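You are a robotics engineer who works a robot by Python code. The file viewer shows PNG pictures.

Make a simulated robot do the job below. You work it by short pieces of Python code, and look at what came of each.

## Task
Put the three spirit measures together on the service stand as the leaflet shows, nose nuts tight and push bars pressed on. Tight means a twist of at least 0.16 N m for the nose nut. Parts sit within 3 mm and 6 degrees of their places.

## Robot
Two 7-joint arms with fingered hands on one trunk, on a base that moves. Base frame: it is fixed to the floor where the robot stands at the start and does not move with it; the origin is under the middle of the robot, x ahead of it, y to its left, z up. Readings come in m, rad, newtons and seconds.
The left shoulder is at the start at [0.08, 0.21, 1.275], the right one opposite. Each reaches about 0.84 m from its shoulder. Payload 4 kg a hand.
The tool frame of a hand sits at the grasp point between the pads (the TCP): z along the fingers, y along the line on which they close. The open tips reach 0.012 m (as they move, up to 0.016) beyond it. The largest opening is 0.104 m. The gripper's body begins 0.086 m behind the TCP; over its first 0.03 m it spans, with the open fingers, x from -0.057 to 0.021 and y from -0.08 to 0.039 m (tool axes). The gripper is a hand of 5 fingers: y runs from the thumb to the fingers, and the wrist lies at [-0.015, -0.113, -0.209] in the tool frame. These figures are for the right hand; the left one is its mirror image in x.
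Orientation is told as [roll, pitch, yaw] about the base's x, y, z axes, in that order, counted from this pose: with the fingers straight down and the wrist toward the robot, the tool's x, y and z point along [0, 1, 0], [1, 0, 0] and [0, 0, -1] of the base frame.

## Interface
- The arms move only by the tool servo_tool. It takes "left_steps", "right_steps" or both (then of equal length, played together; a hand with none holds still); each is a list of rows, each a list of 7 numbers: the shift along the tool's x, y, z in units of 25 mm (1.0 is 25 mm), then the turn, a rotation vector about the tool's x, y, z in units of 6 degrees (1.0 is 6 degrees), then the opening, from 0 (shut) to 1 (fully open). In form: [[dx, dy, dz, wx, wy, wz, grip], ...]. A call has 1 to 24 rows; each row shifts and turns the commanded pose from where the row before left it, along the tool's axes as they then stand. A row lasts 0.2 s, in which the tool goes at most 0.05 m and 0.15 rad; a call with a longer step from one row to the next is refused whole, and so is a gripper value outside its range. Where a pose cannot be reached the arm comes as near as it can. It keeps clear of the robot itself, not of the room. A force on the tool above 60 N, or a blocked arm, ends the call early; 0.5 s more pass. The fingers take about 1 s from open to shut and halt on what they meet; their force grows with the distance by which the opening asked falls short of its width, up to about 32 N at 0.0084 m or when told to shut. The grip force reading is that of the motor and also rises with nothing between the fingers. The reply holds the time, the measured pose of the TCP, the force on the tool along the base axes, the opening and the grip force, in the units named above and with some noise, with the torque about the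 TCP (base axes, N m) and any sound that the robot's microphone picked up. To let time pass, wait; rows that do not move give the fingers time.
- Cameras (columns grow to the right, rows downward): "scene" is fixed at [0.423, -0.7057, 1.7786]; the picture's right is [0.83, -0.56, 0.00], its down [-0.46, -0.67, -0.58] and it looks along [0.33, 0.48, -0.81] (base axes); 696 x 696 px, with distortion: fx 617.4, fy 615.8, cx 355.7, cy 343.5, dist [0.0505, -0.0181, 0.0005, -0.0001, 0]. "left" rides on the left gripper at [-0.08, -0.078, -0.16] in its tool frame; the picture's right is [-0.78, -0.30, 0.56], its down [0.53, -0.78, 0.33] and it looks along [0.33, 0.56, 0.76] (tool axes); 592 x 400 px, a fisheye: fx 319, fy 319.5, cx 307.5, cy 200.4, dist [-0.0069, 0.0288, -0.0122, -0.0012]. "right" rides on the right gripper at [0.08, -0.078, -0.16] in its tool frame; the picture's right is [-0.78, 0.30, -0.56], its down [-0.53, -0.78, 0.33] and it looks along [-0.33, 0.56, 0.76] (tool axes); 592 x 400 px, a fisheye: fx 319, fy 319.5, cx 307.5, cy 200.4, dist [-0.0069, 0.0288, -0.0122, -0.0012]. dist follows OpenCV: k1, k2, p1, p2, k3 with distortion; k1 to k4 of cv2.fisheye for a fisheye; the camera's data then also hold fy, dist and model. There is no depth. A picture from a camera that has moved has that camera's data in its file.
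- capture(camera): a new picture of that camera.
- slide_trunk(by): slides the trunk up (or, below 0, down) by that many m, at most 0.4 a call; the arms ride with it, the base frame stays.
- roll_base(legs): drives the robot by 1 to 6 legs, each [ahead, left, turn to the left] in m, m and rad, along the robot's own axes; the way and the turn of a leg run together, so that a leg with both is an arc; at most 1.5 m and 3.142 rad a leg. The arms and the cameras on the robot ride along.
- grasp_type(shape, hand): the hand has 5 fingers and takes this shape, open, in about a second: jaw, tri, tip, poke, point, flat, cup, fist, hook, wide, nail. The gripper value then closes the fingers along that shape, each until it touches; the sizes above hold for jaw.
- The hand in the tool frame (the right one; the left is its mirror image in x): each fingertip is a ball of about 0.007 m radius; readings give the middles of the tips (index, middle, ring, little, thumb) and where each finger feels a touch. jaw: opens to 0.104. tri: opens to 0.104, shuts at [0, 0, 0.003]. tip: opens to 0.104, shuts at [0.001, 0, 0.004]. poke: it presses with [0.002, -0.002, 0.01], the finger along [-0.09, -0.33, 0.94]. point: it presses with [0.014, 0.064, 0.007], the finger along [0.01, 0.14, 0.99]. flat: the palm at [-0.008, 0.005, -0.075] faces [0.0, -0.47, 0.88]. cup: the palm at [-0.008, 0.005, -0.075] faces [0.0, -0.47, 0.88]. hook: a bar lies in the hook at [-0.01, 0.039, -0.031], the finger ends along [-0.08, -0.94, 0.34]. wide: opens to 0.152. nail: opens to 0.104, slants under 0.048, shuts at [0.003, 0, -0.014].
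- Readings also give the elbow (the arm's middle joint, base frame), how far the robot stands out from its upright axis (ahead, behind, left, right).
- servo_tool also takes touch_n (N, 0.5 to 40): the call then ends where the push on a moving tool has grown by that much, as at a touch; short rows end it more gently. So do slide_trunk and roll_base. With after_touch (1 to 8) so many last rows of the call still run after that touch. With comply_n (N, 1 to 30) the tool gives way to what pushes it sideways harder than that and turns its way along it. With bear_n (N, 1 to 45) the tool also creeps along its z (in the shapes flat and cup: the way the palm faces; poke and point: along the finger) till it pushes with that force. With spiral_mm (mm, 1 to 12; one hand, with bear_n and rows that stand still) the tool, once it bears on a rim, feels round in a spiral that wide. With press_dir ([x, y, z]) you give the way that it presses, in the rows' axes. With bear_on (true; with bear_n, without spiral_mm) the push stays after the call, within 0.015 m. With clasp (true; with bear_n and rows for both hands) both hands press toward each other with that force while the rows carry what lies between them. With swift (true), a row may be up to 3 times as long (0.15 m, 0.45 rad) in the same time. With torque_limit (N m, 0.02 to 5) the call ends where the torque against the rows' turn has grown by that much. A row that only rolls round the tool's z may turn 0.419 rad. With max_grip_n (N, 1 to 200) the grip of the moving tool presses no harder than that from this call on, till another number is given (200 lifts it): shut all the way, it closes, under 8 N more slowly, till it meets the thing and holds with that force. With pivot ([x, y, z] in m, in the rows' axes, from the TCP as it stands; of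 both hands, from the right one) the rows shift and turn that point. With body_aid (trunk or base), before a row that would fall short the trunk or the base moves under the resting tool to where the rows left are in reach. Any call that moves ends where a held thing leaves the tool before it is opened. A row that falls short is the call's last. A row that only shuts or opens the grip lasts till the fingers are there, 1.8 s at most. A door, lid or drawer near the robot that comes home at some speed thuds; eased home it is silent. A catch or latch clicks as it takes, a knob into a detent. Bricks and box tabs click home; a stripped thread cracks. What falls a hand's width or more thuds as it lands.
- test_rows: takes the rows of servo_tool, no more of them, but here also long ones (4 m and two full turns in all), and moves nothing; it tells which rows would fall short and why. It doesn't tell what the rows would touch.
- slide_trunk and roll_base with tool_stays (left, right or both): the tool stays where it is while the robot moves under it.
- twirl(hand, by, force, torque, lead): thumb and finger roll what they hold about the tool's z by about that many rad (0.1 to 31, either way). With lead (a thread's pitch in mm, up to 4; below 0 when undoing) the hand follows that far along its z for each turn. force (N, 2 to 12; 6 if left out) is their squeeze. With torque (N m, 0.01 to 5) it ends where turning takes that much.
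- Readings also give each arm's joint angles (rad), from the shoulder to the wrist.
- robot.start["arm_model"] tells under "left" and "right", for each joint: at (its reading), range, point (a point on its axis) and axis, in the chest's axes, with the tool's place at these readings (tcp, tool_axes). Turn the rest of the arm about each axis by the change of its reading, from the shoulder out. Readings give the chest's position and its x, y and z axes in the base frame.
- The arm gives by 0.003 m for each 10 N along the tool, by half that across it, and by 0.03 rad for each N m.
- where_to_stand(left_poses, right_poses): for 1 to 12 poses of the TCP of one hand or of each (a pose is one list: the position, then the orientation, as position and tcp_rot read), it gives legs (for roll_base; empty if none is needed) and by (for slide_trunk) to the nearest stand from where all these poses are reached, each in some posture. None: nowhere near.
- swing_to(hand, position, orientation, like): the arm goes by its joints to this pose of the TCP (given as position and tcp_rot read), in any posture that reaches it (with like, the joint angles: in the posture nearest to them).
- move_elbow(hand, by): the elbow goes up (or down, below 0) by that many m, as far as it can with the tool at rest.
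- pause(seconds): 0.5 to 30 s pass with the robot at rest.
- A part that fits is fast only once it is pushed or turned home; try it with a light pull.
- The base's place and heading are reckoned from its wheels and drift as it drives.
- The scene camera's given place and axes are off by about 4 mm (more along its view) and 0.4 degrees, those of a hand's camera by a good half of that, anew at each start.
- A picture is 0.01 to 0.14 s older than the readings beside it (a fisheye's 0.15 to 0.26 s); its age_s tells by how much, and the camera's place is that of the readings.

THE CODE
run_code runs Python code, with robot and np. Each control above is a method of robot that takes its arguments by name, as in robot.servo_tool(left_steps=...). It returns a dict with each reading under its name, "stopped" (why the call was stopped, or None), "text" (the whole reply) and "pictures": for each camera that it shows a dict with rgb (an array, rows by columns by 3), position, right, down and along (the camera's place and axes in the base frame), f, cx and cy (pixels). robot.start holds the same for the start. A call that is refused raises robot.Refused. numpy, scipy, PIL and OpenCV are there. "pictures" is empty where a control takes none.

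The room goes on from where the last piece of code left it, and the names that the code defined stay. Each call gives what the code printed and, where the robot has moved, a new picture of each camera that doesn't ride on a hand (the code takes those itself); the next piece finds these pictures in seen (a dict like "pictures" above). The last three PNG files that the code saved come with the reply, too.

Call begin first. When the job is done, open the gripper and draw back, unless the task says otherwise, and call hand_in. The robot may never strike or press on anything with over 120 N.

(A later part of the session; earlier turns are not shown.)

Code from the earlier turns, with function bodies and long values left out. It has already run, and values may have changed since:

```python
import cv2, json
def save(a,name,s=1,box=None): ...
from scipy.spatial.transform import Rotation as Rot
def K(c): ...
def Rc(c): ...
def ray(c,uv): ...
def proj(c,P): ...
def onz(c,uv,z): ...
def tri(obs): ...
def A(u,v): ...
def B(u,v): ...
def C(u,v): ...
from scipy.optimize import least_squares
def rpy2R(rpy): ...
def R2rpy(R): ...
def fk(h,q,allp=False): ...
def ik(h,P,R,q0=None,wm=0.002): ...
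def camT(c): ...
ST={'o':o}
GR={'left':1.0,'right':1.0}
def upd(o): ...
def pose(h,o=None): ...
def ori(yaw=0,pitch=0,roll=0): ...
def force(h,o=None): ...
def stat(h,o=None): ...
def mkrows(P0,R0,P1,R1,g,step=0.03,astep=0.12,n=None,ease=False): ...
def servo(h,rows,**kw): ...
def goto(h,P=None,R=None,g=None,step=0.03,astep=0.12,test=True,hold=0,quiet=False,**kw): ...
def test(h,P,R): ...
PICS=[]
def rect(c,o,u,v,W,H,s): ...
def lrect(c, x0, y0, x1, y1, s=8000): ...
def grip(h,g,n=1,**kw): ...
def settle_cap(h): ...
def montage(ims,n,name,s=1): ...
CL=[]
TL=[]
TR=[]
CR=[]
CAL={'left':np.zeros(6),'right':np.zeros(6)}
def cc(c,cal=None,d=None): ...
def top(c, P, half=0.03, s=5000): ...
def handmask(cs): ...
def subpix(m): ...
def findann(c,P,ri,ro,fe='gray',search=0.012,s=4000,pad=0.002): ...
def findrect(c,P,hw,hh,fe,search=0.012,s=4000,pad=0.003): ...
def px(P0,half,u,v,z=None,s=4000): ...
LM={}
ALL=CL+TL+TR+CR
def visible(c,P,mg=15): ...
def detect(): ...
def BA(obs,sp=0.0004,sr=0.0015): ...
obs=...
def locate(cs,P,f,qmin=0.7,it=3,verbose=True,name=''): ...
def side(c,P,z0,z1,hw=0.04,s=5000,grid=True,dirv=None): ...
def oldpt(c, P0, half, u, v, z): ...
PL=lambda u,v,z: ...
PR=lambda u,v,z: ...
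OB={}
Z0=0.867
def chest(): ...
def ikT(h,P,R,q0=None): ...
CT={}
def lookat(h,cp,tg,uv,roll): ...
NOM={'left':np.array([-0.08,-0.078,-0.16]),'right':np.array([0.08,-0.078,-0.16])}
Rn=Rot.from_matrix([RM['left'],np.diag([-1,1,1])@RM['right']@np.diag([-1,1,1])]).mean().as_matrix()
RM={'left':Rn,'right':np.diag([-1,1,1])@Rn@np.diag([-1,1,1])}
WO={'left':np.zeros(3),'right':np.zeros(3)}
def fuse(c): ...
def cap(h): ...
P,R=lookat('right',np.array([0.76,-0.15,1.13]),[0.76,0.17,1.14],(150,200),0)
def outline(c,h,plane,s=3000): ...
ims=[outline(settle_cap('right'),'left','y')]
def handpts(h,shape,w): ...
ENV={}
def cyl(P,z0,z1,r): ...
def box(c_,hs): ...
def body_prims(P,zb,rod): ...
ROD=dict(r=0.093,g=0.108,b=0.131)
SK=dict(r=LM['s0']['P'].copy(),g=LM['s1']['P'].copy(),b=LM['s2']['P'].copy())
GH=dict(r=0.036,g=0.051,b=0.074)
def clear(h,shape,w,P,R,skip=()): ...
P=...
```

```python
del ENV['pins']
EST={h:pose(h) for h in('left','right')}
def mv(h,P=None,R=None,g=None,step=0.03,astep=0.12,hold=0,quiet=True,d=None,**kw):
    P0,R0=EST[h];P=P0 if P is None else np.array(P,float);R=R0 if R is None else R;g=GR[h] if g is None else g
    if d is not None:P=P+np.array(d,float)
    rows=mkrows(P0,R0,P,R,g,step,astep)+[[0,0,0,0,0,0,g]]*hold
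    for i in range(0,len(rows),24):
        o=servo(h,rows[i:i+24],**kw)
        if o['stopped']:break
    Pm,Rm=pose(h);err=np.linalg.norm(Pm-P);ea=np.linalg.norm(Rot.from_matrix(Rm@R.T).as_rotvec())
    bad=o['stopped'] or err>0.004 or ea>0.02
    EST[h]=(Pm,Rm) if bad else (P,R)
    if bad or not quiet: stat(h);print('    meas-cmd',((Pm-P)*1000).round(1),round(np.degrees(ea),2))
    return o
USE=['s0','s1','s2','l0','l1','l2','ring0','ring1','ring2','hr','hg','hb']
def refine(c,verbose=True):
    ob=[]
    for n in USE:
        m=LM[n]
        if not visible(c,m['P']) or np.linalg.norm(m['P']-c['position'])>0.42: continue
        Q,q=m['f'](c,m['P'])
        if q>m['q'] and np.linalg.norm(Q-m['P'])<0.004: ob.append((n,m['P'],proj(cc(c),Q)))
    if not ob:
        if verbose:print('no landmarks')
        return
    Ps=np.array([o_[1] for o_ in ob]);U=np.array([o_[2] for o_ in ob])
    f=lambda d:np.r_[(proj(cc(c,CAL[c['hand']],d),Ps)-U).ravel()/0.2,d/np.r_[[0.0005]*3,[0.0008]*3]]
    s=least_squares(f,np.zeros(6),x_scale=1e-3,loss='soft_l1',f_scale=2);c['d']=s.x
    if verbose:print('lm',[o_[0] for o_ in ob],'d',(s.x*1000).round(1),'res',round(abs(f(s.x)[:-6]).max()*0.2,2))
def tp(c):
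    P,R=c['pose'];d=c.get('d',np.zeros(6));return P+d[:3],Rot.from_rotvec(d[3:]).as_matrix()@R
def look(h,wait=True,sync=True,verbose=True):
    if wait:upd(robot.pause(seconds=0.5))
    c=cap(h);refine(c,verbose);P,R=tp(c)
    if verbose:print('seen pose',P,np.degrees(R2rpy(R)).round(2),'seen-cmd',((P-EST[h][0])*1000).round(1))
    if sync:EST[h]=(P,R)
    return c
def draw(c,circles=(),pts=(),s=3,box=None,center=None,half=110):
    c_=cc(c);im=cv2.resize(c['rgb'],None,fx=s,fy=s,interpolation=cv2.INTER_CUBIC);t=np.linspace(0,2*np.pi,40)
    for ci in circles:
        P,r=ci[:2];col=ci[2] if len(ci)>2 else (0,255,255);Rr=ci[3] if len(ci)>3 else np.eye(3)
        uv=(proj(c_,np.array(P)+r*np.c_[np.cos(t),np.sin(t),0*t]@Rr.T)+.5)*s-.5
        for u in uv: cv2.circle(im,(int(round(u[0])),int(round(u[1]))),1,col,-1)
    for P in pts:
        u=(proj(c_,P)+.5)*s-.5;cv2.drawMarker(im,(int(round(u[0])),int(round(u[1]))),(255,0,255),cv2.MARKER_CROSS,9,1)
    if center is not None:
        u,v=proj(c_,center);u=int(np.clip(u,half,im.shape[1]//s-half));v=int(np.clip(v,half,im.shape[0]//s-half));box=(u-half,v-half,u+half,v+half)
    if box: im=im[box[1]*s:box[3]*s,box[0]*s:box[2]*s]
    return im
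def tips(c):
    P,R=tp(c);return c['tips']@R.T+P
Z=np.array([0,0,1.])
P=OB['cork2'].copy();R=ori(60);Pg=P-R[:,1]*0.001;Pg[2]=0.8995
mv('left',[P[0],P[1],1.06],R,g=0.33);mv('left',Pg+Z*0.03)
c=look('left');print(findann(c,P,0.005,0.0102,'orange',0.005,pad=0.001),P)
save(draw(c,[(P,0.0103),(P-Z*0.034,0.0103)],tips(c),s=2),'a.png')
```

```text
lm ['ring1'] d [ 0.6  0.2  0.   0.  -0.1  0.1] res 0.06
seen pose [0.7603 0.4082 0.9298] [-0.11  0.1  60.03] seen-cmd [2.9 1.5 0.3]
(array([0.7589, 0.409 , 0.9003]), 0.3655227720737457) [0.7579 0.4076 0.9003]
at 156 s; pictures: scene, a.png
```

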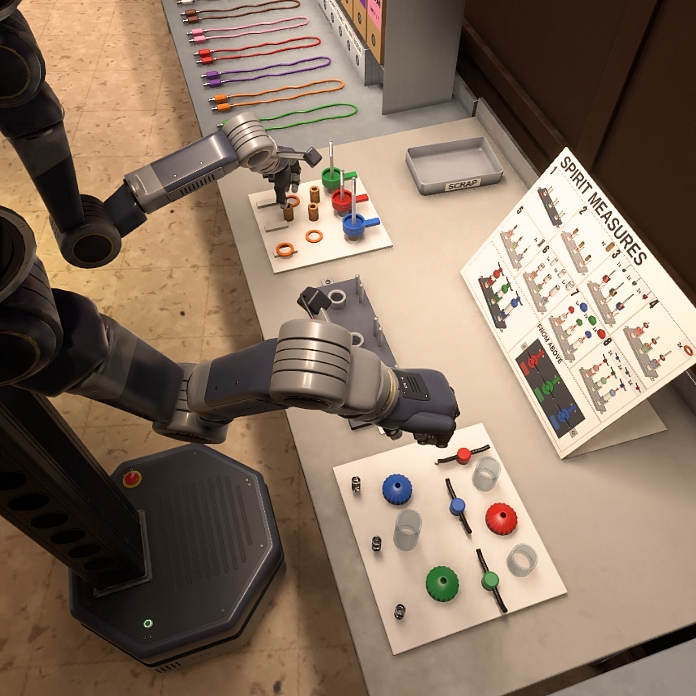

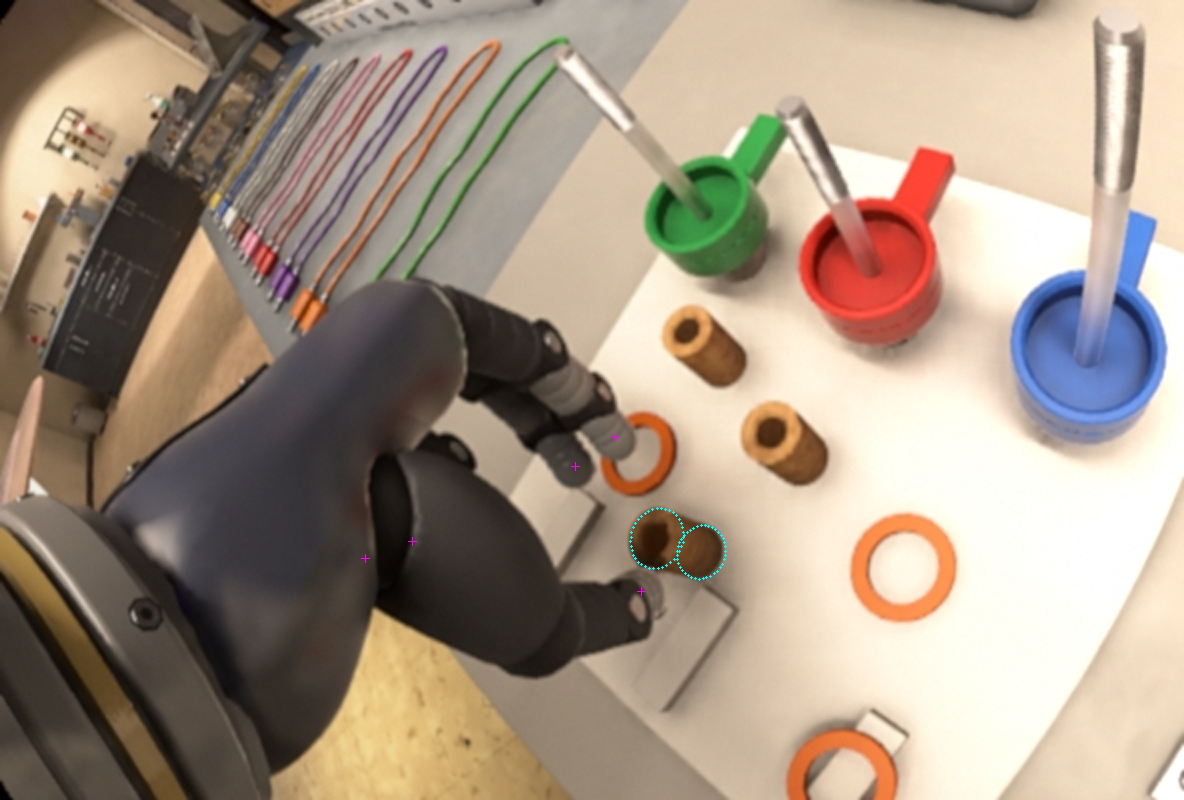

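```python
mv('left',Pg+Z*0.012,R,step=0.01);mv('left',Pg,R,step=0.006,touch_n=4)
c=look('left');ims=[draw(c,[(P,0.0103)],tips(c),s=4,center=P,half=80)]
o=grip('left',0.0,1,max_grip_n=12);stat('left');print(o['left_fingertips'])
c=look('left');ims.append(draw(c,[(P,0.0103)],tips(c),s=4,center=P,half=80))
montage(ims,2,'a.png')
```

```text
lm ['ring1'] d [-0.1  0.1  0.   0.   0.  -0. ] res 0.02
seen pose [0.7559 0.4072 0.9   ] [ 0.06 -0.29 60.02] seen-cmd [-1.5  0.4  0.5]
left t 159.5 P [0.7546 0.4065 0.9002] rpy [ 0.1 -0.3 60.1] F [-0.2 -0.3  0.7] T [ 0.01 -0.02  0.01] w 0.0109 gf 8.5 stopped: None
    left_mean force: [0.04, 0.12, 0.16] | left_touch: [[-0.0079, 0.0075, 0.0039], [0.0038, 0.0064, 0.0047], -, -, [-0.0023, -0.0112, 0.0038]] | right_mean force: [0.01, 0.14, -0.23] | left joints allow a turn about the tool's z of: [3.84, -2.443]
[[-0.0092, 0.013, 0.0048], [0.0085, 0.0092, 0.0038], [0.0255, -0.0076, -0.0558], [0.036, -0.0084, -0.0629], [0.0, -0.0157, 0.0033]]
lm ['ring1'] d [-0.2  0.  -0.   0.   0.  -0. ] res 0.01
seen pose [0.7559 0.4071 0.9   ] [ 0.06 -0.3  60.14] seen-cmd [-0. -0.  0.]
at 160 s; pictures: scene, a.png
```

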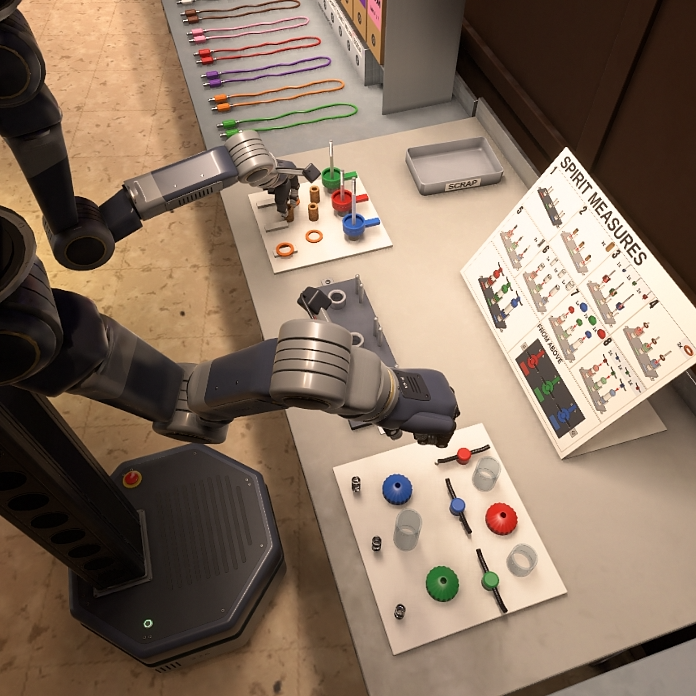

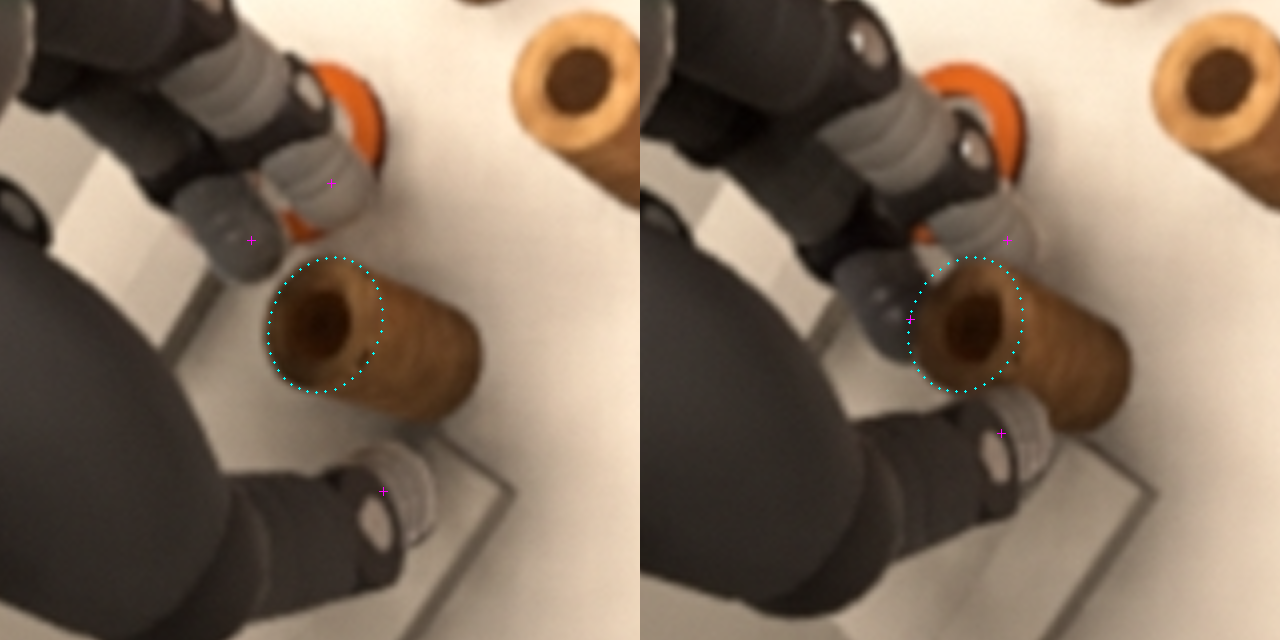

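```python
def corkfix(c,P):
    Q,q=findann(c,P,0.0,0.005,'dark',0.004,pad=0.002);return Q,q
Q,q=corkfix(c,P);print(Q,q,P)
Pt,Rt=tp(c);HP=Rt.T@(Q-Pt);HA=Rt.T@Z;print(HP)
mv('left',d=Z*0.02,step=0.007);mv('left',d=Z*0.10)
mv('left',[0.76,0.2,1.02],ori(0))
def toolfor(target,R): return np.array(target)-R@HP
R=ori(-75);T=SK['b']*[1,1,0]+Z*(0.892+0.034+0.006)
mv('left',toolfor(T+Z*0.06,R),R);mv('left',toolfor(T,R),R,step=0.02)
c=look('left');Pt,Rt=tp(c);P=Pt+Rt@HP;print(P,corkfix(c,P),T)
ims=[draw(c,[(P,0.0103),(P-Rt@HA*0.034,0.0103),(SK['b'],0.012,(255,0,0)),(SK['b'],0.017,(255,0,0))],tips(c),s=5,center=P,half=80)]
save(ims[0],'a.png');stat('left')
```

```text
[0.7577 0.4059 0.9003] 0.8734012842178345 [0.7579 0.4076 0.9003]
[-0.0022 -0.0001 -0.0003]
lm ['l2', 'hb'] d [-1.3 -0.  -0.1  0.   0.1 -0.4] res 0.11
seen pose [ 0.7864 -0.0581  0.9302] [ -0.49  -0.05 -75.17] seen-cmd [-2.7 -1.4 -1.5]
[ 0.7843 -0.0585  0.9305] (array([ 0.7831, -0.0591,  0.9305]), 0.7993234395980835) [ 0.787  -0.0571  0.932 ]
left t 169.1 P [ 0.7874 -0.0582  0.9296] rpy [ -0.5  -0.1 -75.1] F [ 0.6  0.2 -0.2] T [0.01 0.01 0.02] w 0.009 gf 12.3 stopped: None
    left_mean force: [0.18, 0.38, 0.35] | left_touch: [[-0.0091, 0.0092, 0.0033], [0.0045, 0.0051, 0.0037], -, -, [-0.0019, -0.0102, 0.0033]] | right_mean force: [-0.07, -0.11, -0.38]
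at 169 s; pictures: scene, a.png
```

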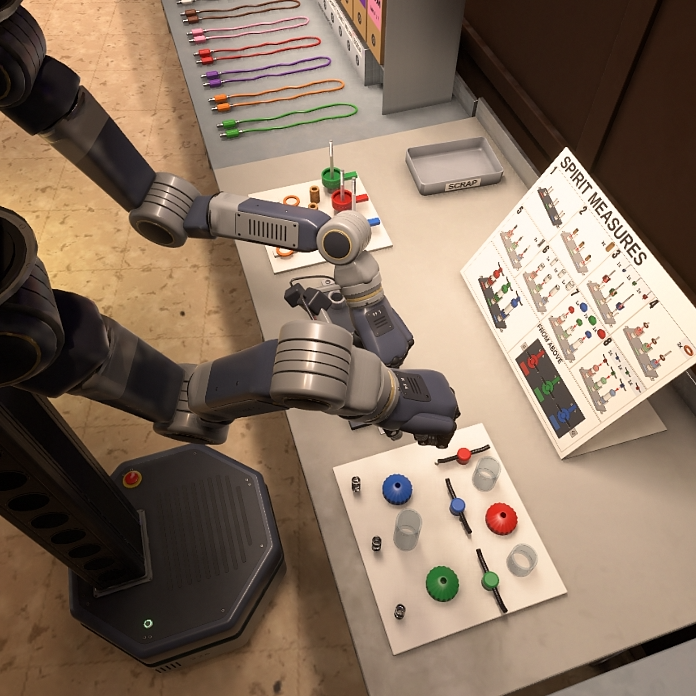

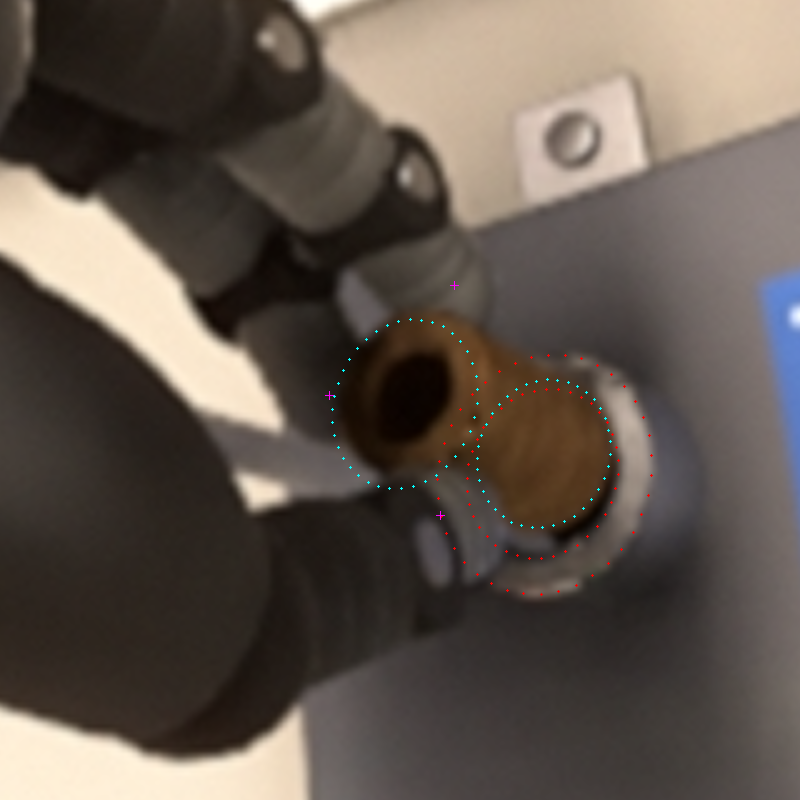

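```python
for h in CT: CT[h]=(NOM[h],RM[h])
ENV['leaflet']=[box([1.05+0.1527*t+0.01,-0.05,0.8667+0.2571*t],[0.02,0.21,0.02]) for t in np.linspace(0,1,8)]
def pathclear(h,shape,w,P0,R0,P1,R1,skip=(),n=12):
    rv=Rot.from_matrix(R0.T@R1).as_rotvec()
    return min((clear(h,shape,w,P0+(P1-P0)*t,R0@Rot.from_rotvec(rv*t).as_matrix(),skip) for t in np.linspace(0,1,n)),key=lambda x:x[0])
def handgap(P,R,h,shape,w,P2,R2,shape2,w2):
    a=handpts(h,shape,w);b=handpts('left' if h=='right' else 'right',shape2,w2)
    return (np.linalg.norm((a[:,:3]@R.T+P)[:,None]-(b[:,:3]@R2.T+P2)[None],axis=2)-a[:,3:]-b[:,3]).min()
for cp in([0.76,-0.27,1.02],[0.66,-0.24,1.0],[0.64,-0.2,1.0]):
  for roll in(-40,-20,0,20):
    P_,R_=lookat('right',np.array(cp),[0.787,-0.057,0.91],(90,200),roll);q,e,mg,pts=ikT('right',P_,R_)
    print(cp,roll,P_,round(e,4),round(mg,2),pts[3],pts[5],clear('right','tri',0.02,P_,R_)[:2],round(handgap(P_,R_,'right','tri',0.02,*EST['left'],'tri',0.02),3))
```

```text
[0.76, -0.27, 1.02] -40 [ 0.8919 -0.1286  0.994 ] 0.0 0.39 [ 0.5625 -0.2596  1.14  ] [ 0.8314 -0.3538  1.044 ] (np.float64(0.0569), 'glassb') 0.042
[0.76, -0.27, 1.02] -20 [ 0.8992 -0.1486  0.957 ] 0.0001 0.25 [ 0.5707 -0.2519  1.1429] [ 0.8207 -0.3649  1.0199] (np.float64(0.053), 'glassg') 0.072
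[0.76, -0.27, 1.02] 0 [ 0.8917 -0.1672  0.9192] 0.0001 0.23 [ 0.5637 -0.25    1.1367] [ 0.8017 -0.3728  1.0001] (np.float64(0.0189), 'barr') 0.095
[0.76, -0.27, 1.02] 20 [ 0.8704 -0.182   0.8853] 0.0 0.34 [ 0.5382 -0.2508  1.1202] [ 0.7766 -0.3764  0.9868] (np.float64(-0.0143), 'glassg') 0.108
[0.66, -0.24, 1.0] -40 [ 0.8433 -0.1742  0.9881] 0.0 0.65 [ 0.4306 -0.1953  1.0704] [ 0.6835 -0.3489  1.0173] (np.float64(0.0405), 'glassb') 0.062
[0.66, -0.24, 1.0] -20 [ 0.8424 -0.1925  0.9496] 0.0 0.73 [ 0.4317 -0.1861  1.0695] [ 0.6702 -0.352   0.9921] (np.float64(0.012), 'glassb') 0.076
[0.66, -0.24, 1.0] 0 [ 0.8292 -0.2027  0.9102] 0.0 0.82 [ 0.4252 -0.1748  1.0679] [ 0.6507 -0.3487  0.9714] (np.float64(-0.0155), 'glassb') 0.093
[0.66, -0.24, 1.0] 20 [ 0.8052 -0.2034  0.8749] 0.0 0.9 [ 0.4103 -0.162   1.0661] [ 0.6275 -0.3393  0.9576] (np.float64(-0.0263), 'glassb') 0.11
[0.64, -0.2, 1.0] -40 [ 0.8322 -0.1708  0.9835] 0.0 0.82 [ 0.3927 -0.1505  1.0657] [ 0.6427 -0.311   1.0195] (np.float64(0.0529), 'glassb') 0.054
[0.64, -0.2, 1.0] -20 [ 0.827  -0.1894  0.9454] 0.0 0.92 [ 0.3891 -0.1446  1.0659] [ 0.6285 -0.312   0.9947] (np.float64(0.0257), 'glassb') 0.069
[0.64, -0.2, 1.0] 0 [ 0.8113 -0.1977  0.9065] 0.0 1.06 [ 0.3733 -0.1441  1.0666] [ 0.6095 -0.3055  0.9742] (np.float64(-0.0013), 'glassb') 0.088
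[0.64, -0.2, 1.0] 20 [ 0.7869 -0.1945  0.8716] 0.0 1.07 [ 0.3571 -0.1331  1.0688] [ 0.5882 -0.2921  0.9606] (np.float64(-0.0135), 'nutb') 0.103
at 169 s; pictures: none, as the robot has not moved
```

```python
Po,Ro=lookat('right',np.array([0.65,-0.22,1.0]),[0.787,-0.057,0.91],(90,200),-35)
EST['right']=pose('right')
mv('right',[0.80,-0.25,1.08]);mv('right',Po+Z*0.06,Ro);mv('right',Po,Ro)
mv('left',d=[0.003,0.0016,0.001],R=ori(-75))
c=look('left');cr=look('right');Pt,Rt=tp(c);P=Pt+Rt@HP;print(P,corkfix(c,P),T)
cs=[(P,0.0103),(P-Rt@HA*0.034,0.0103),(SK['b'],0.012,(255,0,0)),(SK['b'],0.017,(255,0,0))]
montage([draw(c_,cs,s=6,center=P-Z*0.02,half=60) for c_ in(c,cr)],2,'a.png');save(cr['rgb'],'b.png',2)
```

```text
lm ['l2', 'hb'] d [-0.2 -0.4 -0.3  0.2  0.  -0.1] res 0.08
seen pose [ 0.7896 -0.056   0.9318] [  0.2    0.17 -75.2 ] seen-cmd [0.2 0.5 0.6]
no landmarks
seen pose [ 0.8393 -0.1732  0.975 ] [-10.27 -52.91  46.38] seen-cmd [ 0.4  3.7 -1.3]
[ 0.7875 -0.0565  0.9321] (array([ 0.7857, -0.0575,  0.9321]), 0.7644842863082886) [ 0.787  -0.0571  0.932 ]
at 176 s; pictures: scene, a.png, b.png
```

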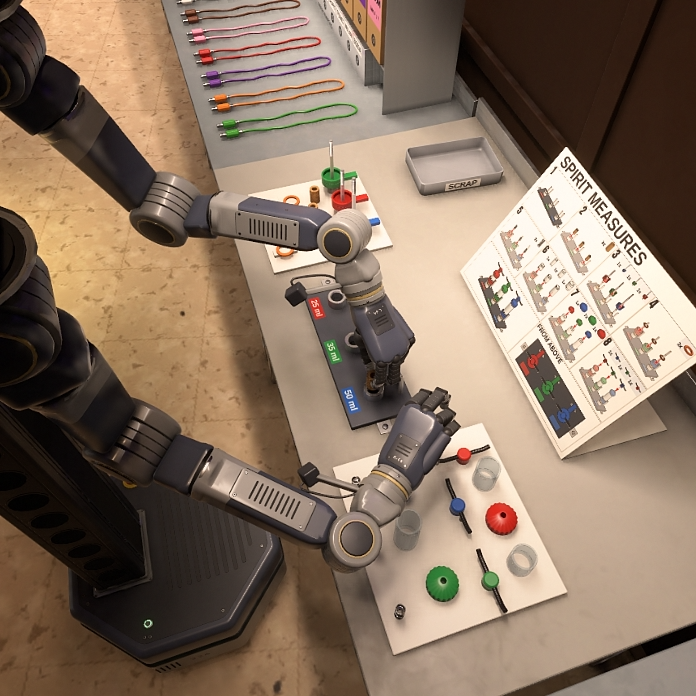

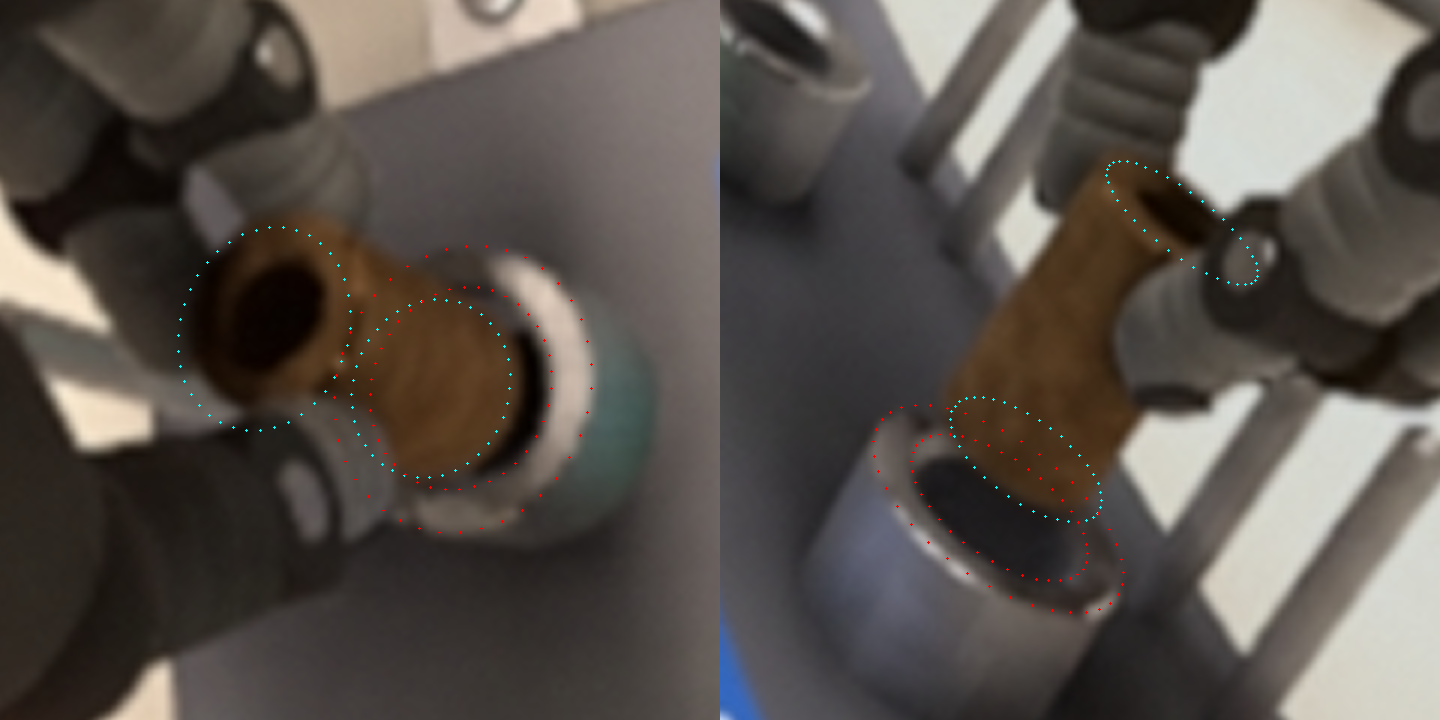

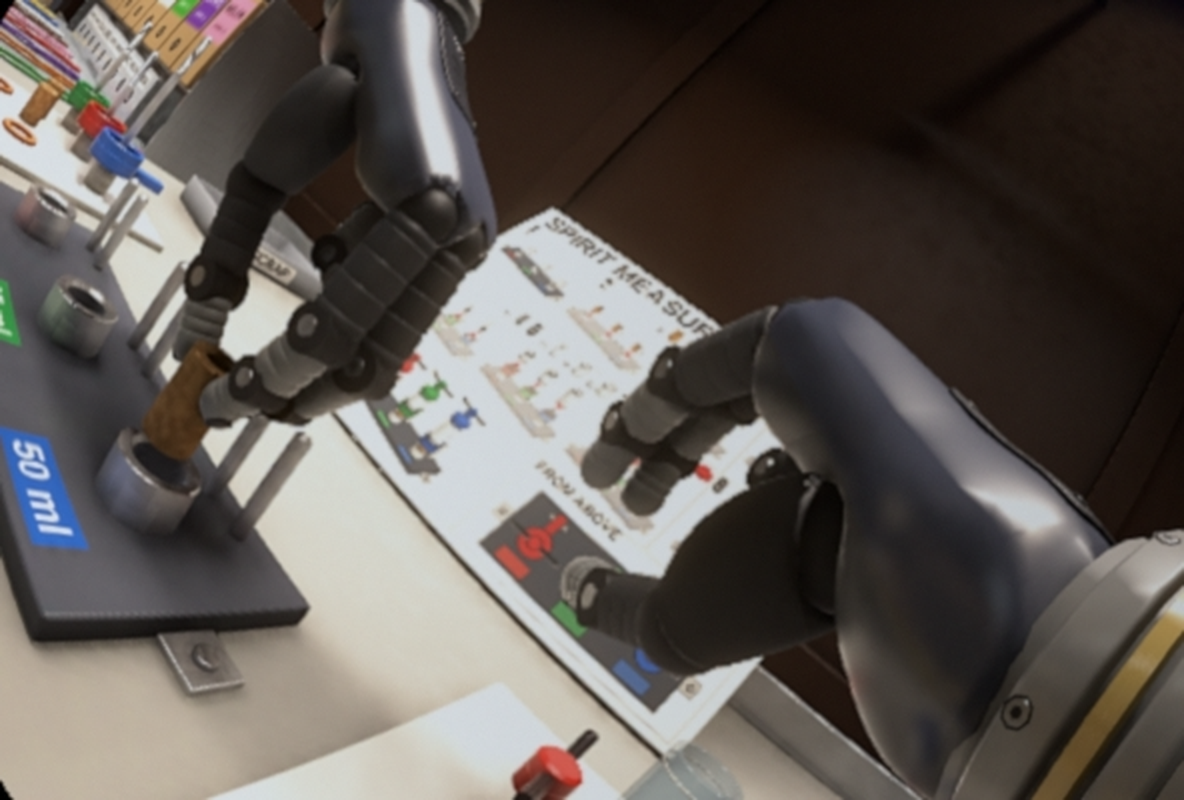

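```python
from scipy.spatial import ConvexHull
from scipy.ndimage import map_coordinates
def axR(a):
    a=np.array(a,float);a/=np.linalg.norm(a);v=np.cross(Z,a);s=np.linalg.norm(v)
    return np.eye(3) if s<1e-9 else Rot.from_rotvec(v/s*np.arctan2(s,a[2])).as_matrix()
TT=np.linspace(0,2*np.pi,72,endpoint=False);UC=np.c_[np.cos(TT),np.sin(TT),0*TT]
def hull(c_,P,a,circ,dr=0):
    R=axR(a);uv=proj(c_,P+np.vstack([UC*(r+dr)+Z*z for z,r in circ])@R.T);return uv[ConvexHull(uv).vertices]
def sdist(H,X):
    E=np.roll(H,-1,0)-H;N=np.c_[E[:,1],-E[:,0]];N/=np.linalg.norm(N,axis=1)[:,None]
    return ((X[:,None]-H[None])*N[None]).sum(-1).max(1)
def edges(c,H,test=None,win=3.0,mc=22,hole=False):
    E=np.roll(H,-1,0)-H;L=np.linalg.norm(E,axis=1);cs=np.r_[0,np.cumsum(L)];out=[];t=np.arange(-win-2,win+2.01,0.25);im=c['rgb'].astype(float)
    for s in np.arange(0,cs[-1],1.5):
        i=np.searchsorted(cs,s,'right')-1;p_=H[i]+E[i]*(s-cs[i])/L[i];n=np.array([E[i,1],-E[i,0]])/L[i]
        X=p_+t[:,None]*n
        if X.min()<1 or X[:,0].max()>im.shape[1]-2 or X[:,1].max()>im.shape[0]-2:continue
        pr=np.stack([map_coordinates(im[...,k],[X[:,1],X[:,0]],order=1) for k in range(3)],-1)
        g=np.linalg.norm(pr[8:]-pr[:-8],axis=1);tt=t[4:-4];ok=abs(tt)<=win
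        if test is not None:
            ok&=np.array([test(pr[max(j-3,0)]) and not test(pr[min(j+12,len(pr)-1)]) for j in range(len(g))])
        if not ok.any():continue
        j=np.argmax(g*ok)
        if g[j]<mc or j==0 or j==len(g)-1 or g[j]<g[j-1] or g[j]<g[j+1]:continue
        w=np.clip(g[max(j-3,0):j+4]-0.7*g[j],0,None);out.append(p_+n*(w@tt[max(j-3,0):j+4])/w.sum())
    return np.array(out).reshape(-1,2)
def fitpart(cs,P,a,parts,sP=(0.003,0.003,0.001),sa=0.1,wins=(4,2.5,1.5),verbose=True,mc=22):
    # parts: list of (circles,test)
    P0=np.array(P,float);a0=np.array(a,float)/a[2];x=np.zeros(6);cs_=[cc(c) for c in cs]
    un=lambda x:(P0+x[:3],a0+np.r_[x[3:5],0])
    for win in wins:
        X=[[edges(c,hull(c_,*un(x),ci,x[5]),te,win,mc) for ci,te in parts] for c,c_ in zip(cs,cs_)]
        def f(x):
            r=[sdist(hull(c_,*un(x),ci,x[5]),xx)/0.5 for c_,Xc in zip(cs_,X) for (ci,te),xx in zip(parts,Xc) if len(xx)]
            return np.concatenate(r+[x/np.r_[sP,sa,sa,0.0002]])
        s=least_squares(f,x,loss='cauchy',f_scale=1.0,x_scale=[1e-3]*3+[.02,.02,1e-3]);x=s.x
    P,a=un(x);a=a/np.linalg.norm(a);FIT['X']=X;FIT['H']=[[hull(c_,P,a,ci) for ci,_ in parts] for c_ in cs_]
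    if verbose:print('fit',P,'tilt deg',np.degrees(a[:2]).round(1),'dr',round(x[5]*1000,2),'n',[[len(k) for k in Xc] for Xc in X],'med',np.median(abs(f(x)[:-6])).round(2)*0.5)
    return P,a
FIT={}
def showfit(cs,center,extra=(),s=6,half=60):
    ims=[]
    for c,Xc,Hc in zip(cs,FIT['X'],FIT['H']):
        im=draw(c,extra,s=s)
        for H in Hc:cv2.polylines(im,[np.round((H+.5)*s-.5).astype(np.int32)],True,(0,255,255),1)
        for xx in Xc:
            for u in xx:cv2.circle(im,tuple(int(v) for v in np.round((u+.5)*s-.5)),2,(255,255,0),-1)
        u,v=proj(cc(c),center);u=int(np.clip(u,half,im.shape[1]//s-half));v=int(np.clip(v,half,im.shape[0]//s-half));ims.append(im[(v-half)*s:(v+half)*s,(u-half)*s:(u+half)*s])
    return ims
iscork=lambda p:(p[0]-p[2])>0.42*p[0] and p[0]>45
CORK=[([(0,0.0103),(-0.034,0.0103)],iscork),([(0,0.005)],lambda p:p[0]<40)]
Pc,ac=fitpart([c,cr],P,Z,CORK);print(Pc-ac*0.034)
montage(showfit([c,cr],P-Z*0.02),2,'a.png')
```

```text
fit [ 0.7846 -0.0576  0.933 ] tilt deg [-2.3 -4. ] dr -0.06 n [[30, 20], [52, 13]] med 0.26
[ 0.786  -0.0552  0.8991]
at 176 s; pictures: a.png
```

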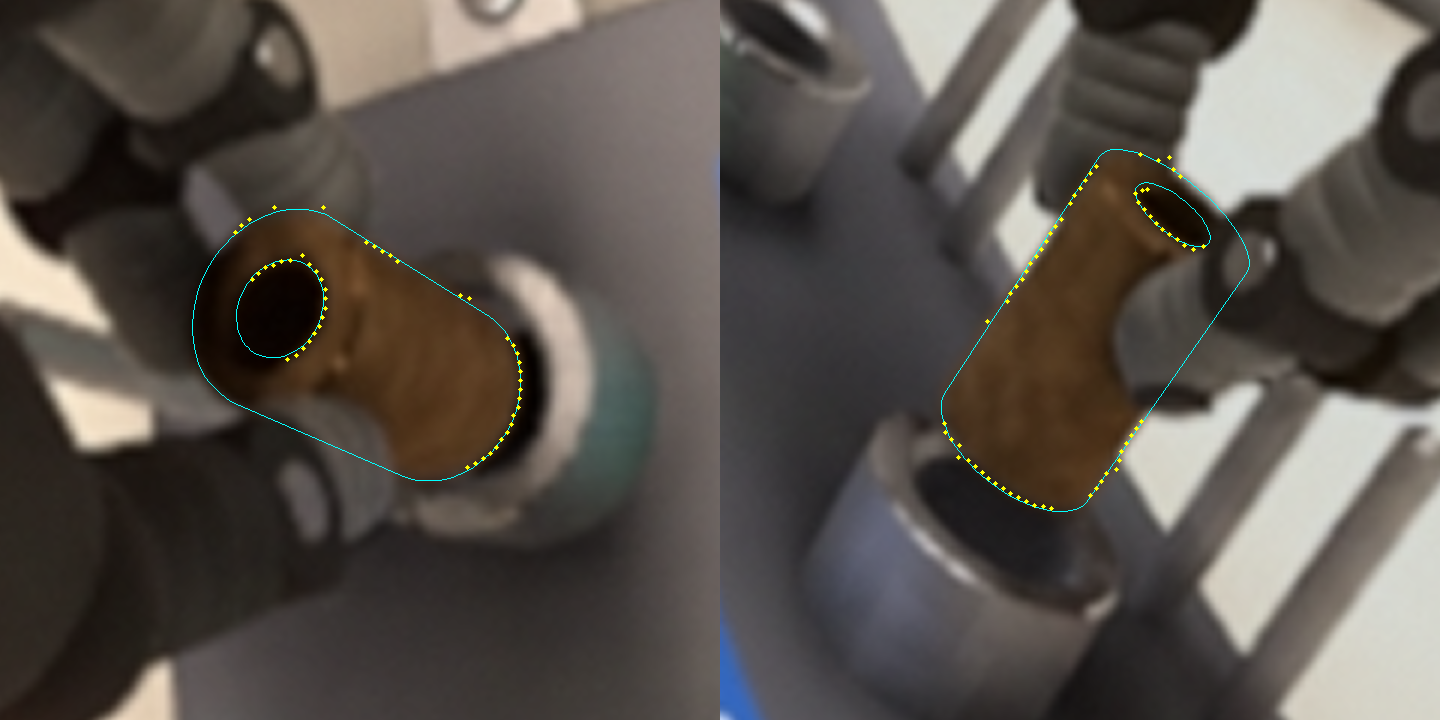

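```python
def align(h,Pc,ac,target,**kw):
    # turn the hand so the part's axis is upright and its point Pc comes to target
    Pt,Rt=EST[h];dR=axR(ac).T
    return mv(h,np.array(target)+dR@(Pt-Pc),dR@Rt,**kw)
T=SK['b']*[1,1,0]+Z*(0.892+0.034+0.003)
align('left',Pc,ac,T,step=0.003,astep=0.04)
c=look('left');Pc,ac=fitpart([c,cap('right')],T,Z,CORK);print('err',(Pc-ac*0.034-T)[:2]*1000)
o=mv('left',d=np.r_[(T-Pc+ac*0.025)[:2],0],step=0.003)
o=mv('left',d=-Z*0.026,step=0.003,touch_n=3,quiet=False)
c=look('left');cr=cap('right');Pc,ac=fitpart([c,cr],[T[0],T[1],0.907],Z,[([(0,0.0103),(-0.012,0.0103)],iscork),CORK[1]],sP=(.003,.003,.003))
montage(showfit([c,cr],Pc-Z*0.01),2,'a.png')
```

```text
lm ['l2', 'hb'] d [-1.2 -0.6  0.2 -0.1  0.1 -0.4] res 0.12
seen pose [ 0.7923 -0.0557  0.9285] [ -2.76  -3.11 -75.09] seen-cmd [ 0.4 -0.1  0.9]
fit [ 0.7876 -0.057   0.9299] tilt deg [0.2 0. ] dr 0.05 n [[38, 26], [76, 7]] med 0.39
err [0.4865 0.0863]
left t 180.4 P [ 0.7911 -0.0557  0.9029] rpy [ -2.8  -3.  -75.1] F [-0.   0.8 -0.2] T [ 0.01 -0.06  0.04] w 0.0084 gf 11.2 stopped: stopped in row 9 (left hand): the force on the tool changed by as much as was asked; the commanded pose now lies on the row's line, as far along as the tool got
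    left_touch: [[-0.0084, 0.0091, 0.004], [0.0047, 0.0047, 0.004], -, -, [-0.0013, -0.0099, 0.0028]] | left joints allow a turn about the tool's z of: [0.873, -2.618] | stopped in row 9 (left hand): the force on the tool changed by as much as was asked; the commanded pose now lies on the row's line, as far along as the tool got
    meas-cmd [-0.6  0.1  0.4] 0.09
lm ['l2', 'hb'] d [ 0.4 -0.5  0.6 -0.2  0.   0. ] res 0.06
seen pose [ 0.791  -0.0559  0.9036] [ -2.77  -3.08 -75.15] seen-cmd [-0.2 -0.2  0.7]
fit [ 0.7862 -0.0567  0.9052] tilt deg [-2.8  0.2] dr 0.05 n [[10, 20], [20, 17]] med 0.255
at 181 s; pictures: scene, a.png
```

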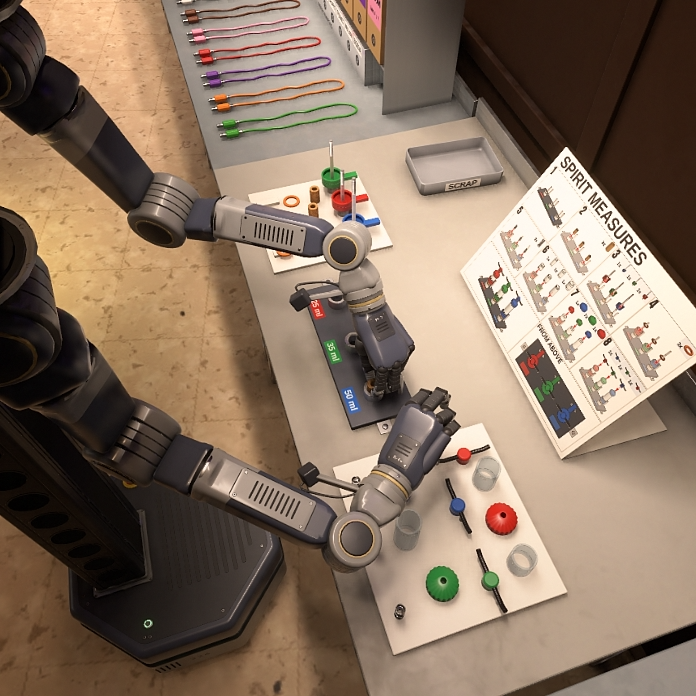

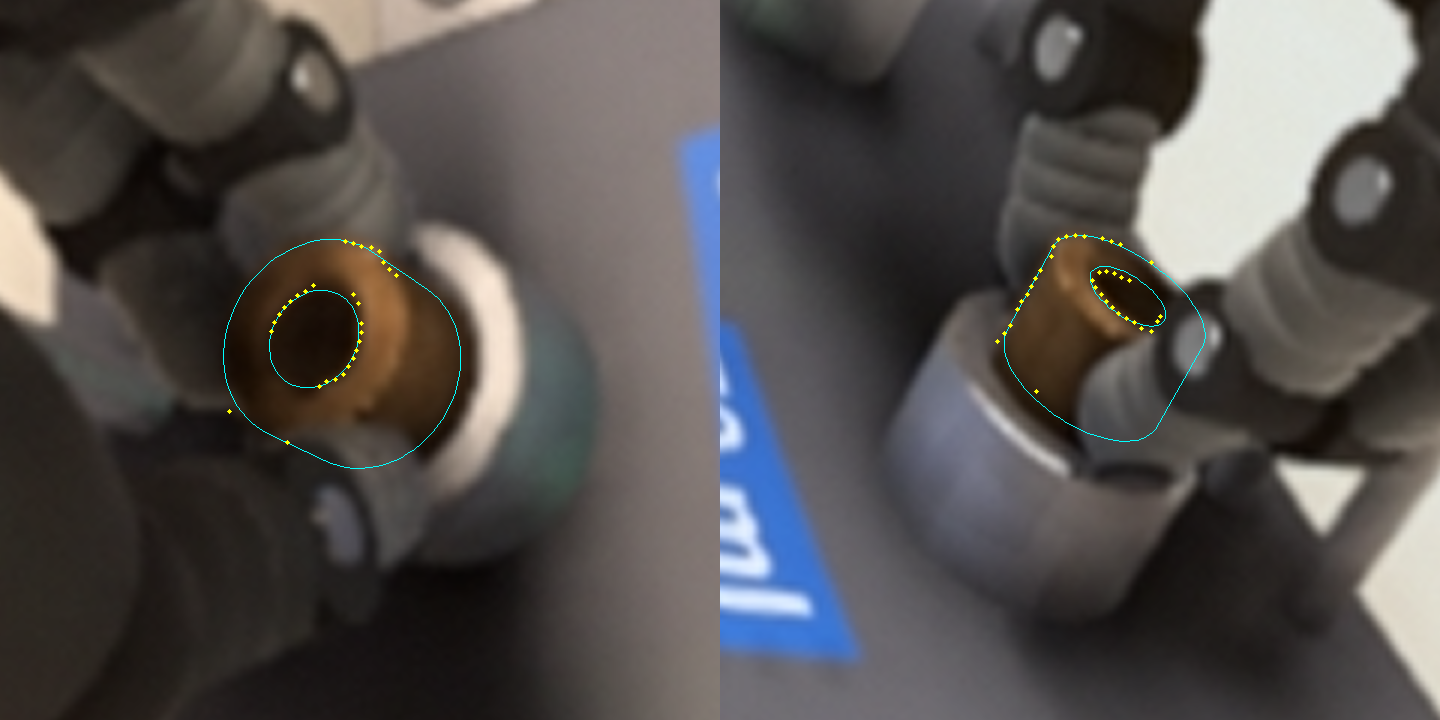

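```python
grip('left',0.3,2);mv('left',d=Z*0.03,step=0.01);mv('left',d=[0.0,0.03,0.05])
c=look('left');cr=cap('right');CK={}
CORKIN=[([(0,0.0103),(-0.012,0.0103)],iscork),([(0,0.005)],lambda p:p[0]<75)]
CK['b'],ac=fitpart([c,cr],[T[0],T[1],0.906],Z,CORKIN,sP=(.003,.003,.003),sa=0.02)
montage(showfit([c,cr],CK['b']-Z*0.01),2,'a.png')
del ENV['cork2'];ENV['corkb']=[cyl(CK['b'],0.873,0.906,0.0103)]
for i in(1,0):
  P=OB['cork%d'%i]*[1,1,0]+[0,0,0.8995]
  for yaw in(-100,-90,45,75,90,100,110,120):
    q,e,mg,_=ikT('left',P,ori(yaw));print(i,yaw,clear('left','tri',0.030,P,ori(yaw),['cork%d'%i,'cork1']),round(e,3),round(mg,2))
```

```text
lm ['s1', 'l1', 'l2', 'hb'] d [-0.9 -0.3 -0.2  0.1  0.1 -0.7] res 0.15
seen pose [ 0.7895 -0.0255  0.9836] [ -2.73  -3.07 -75.15] seen-cmd [-1.5  0.3 -0. ]
fit [ 0.7866 -0.0573  0.9052] tilt deg [-0.2  0.1] dr 0.14 n [[31, 25], [44, 24]] med 0.245
1 -100 (np.float64(0.0077), 'cork0', array([ 0.   , -0.03 , -0.009])) 0.0 0.48
1 -90 (np.float64(0.0066), 'bodyr', array([ 0.042,  0.012, -0.09 ])) 0.0 0.56
1 45 (np.float64(0.0051), 'cork0', array([ 0.009,  0.033, -0.009])) 0.0 0.96
1 75 (np.float64(0.0053), 'cork0', array([-0.009,  0.033, -0.009])) 0.0 0.89
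1 90 (np.float64(0.0041), 'cork0', array([-0.009,  0.033, -0.009])) 0.0 0.83
1 100 (np.float64(0.0059), 'cork0', array([-0.009,  0.033, -0.009])) 0.0 0.77
1 110 (np.float64(0.0096), 'cork0', array([-0.009,  0.033, -0.009])) 0.096 0.0
1 120 (np.float64(0.0133), 'bodyb', array([ 0.015, -0.067, -0.149])) 0.091 0.0
0 -100 (np.float64(-0.0063), 'bodyg', array([ 0.034, -0.021, -0.106])) 0.005 0.0
0 -90 (np.float64(-0.0067), 'bodyg', array([ 0.035, -0.016, -0.104])) 0.0 0.18
0 45 (np.float64(-0.0105), 'bodyg', array([-0.009,  0.033, -0.009])) 0.0 1.04
0 75 (np.float64(-0.0013), 'bodyg', array([-0.009,  0.033, -0.009])) 0.0 0.96
0 90 (np.float64(0.0066), 'bodyg', array([-0.009,  0.022,  0.004])) 0.0 0.88
0 100 (np.float64(0.0106), 'bodyg', array([-0.009,  0.022,  0.004])) 0.0 0.8
0 110 (np.float64(0.009), 'bodyr', array([ 0.   , -0.034, -0.015])) 0.117 0.0
0 120 (np.float64(0.0063), 'bodyr', array([ 0.   , -0.034, -0.015])) 0.112 0.0
at 185 s; pictures: scene, a.png
```

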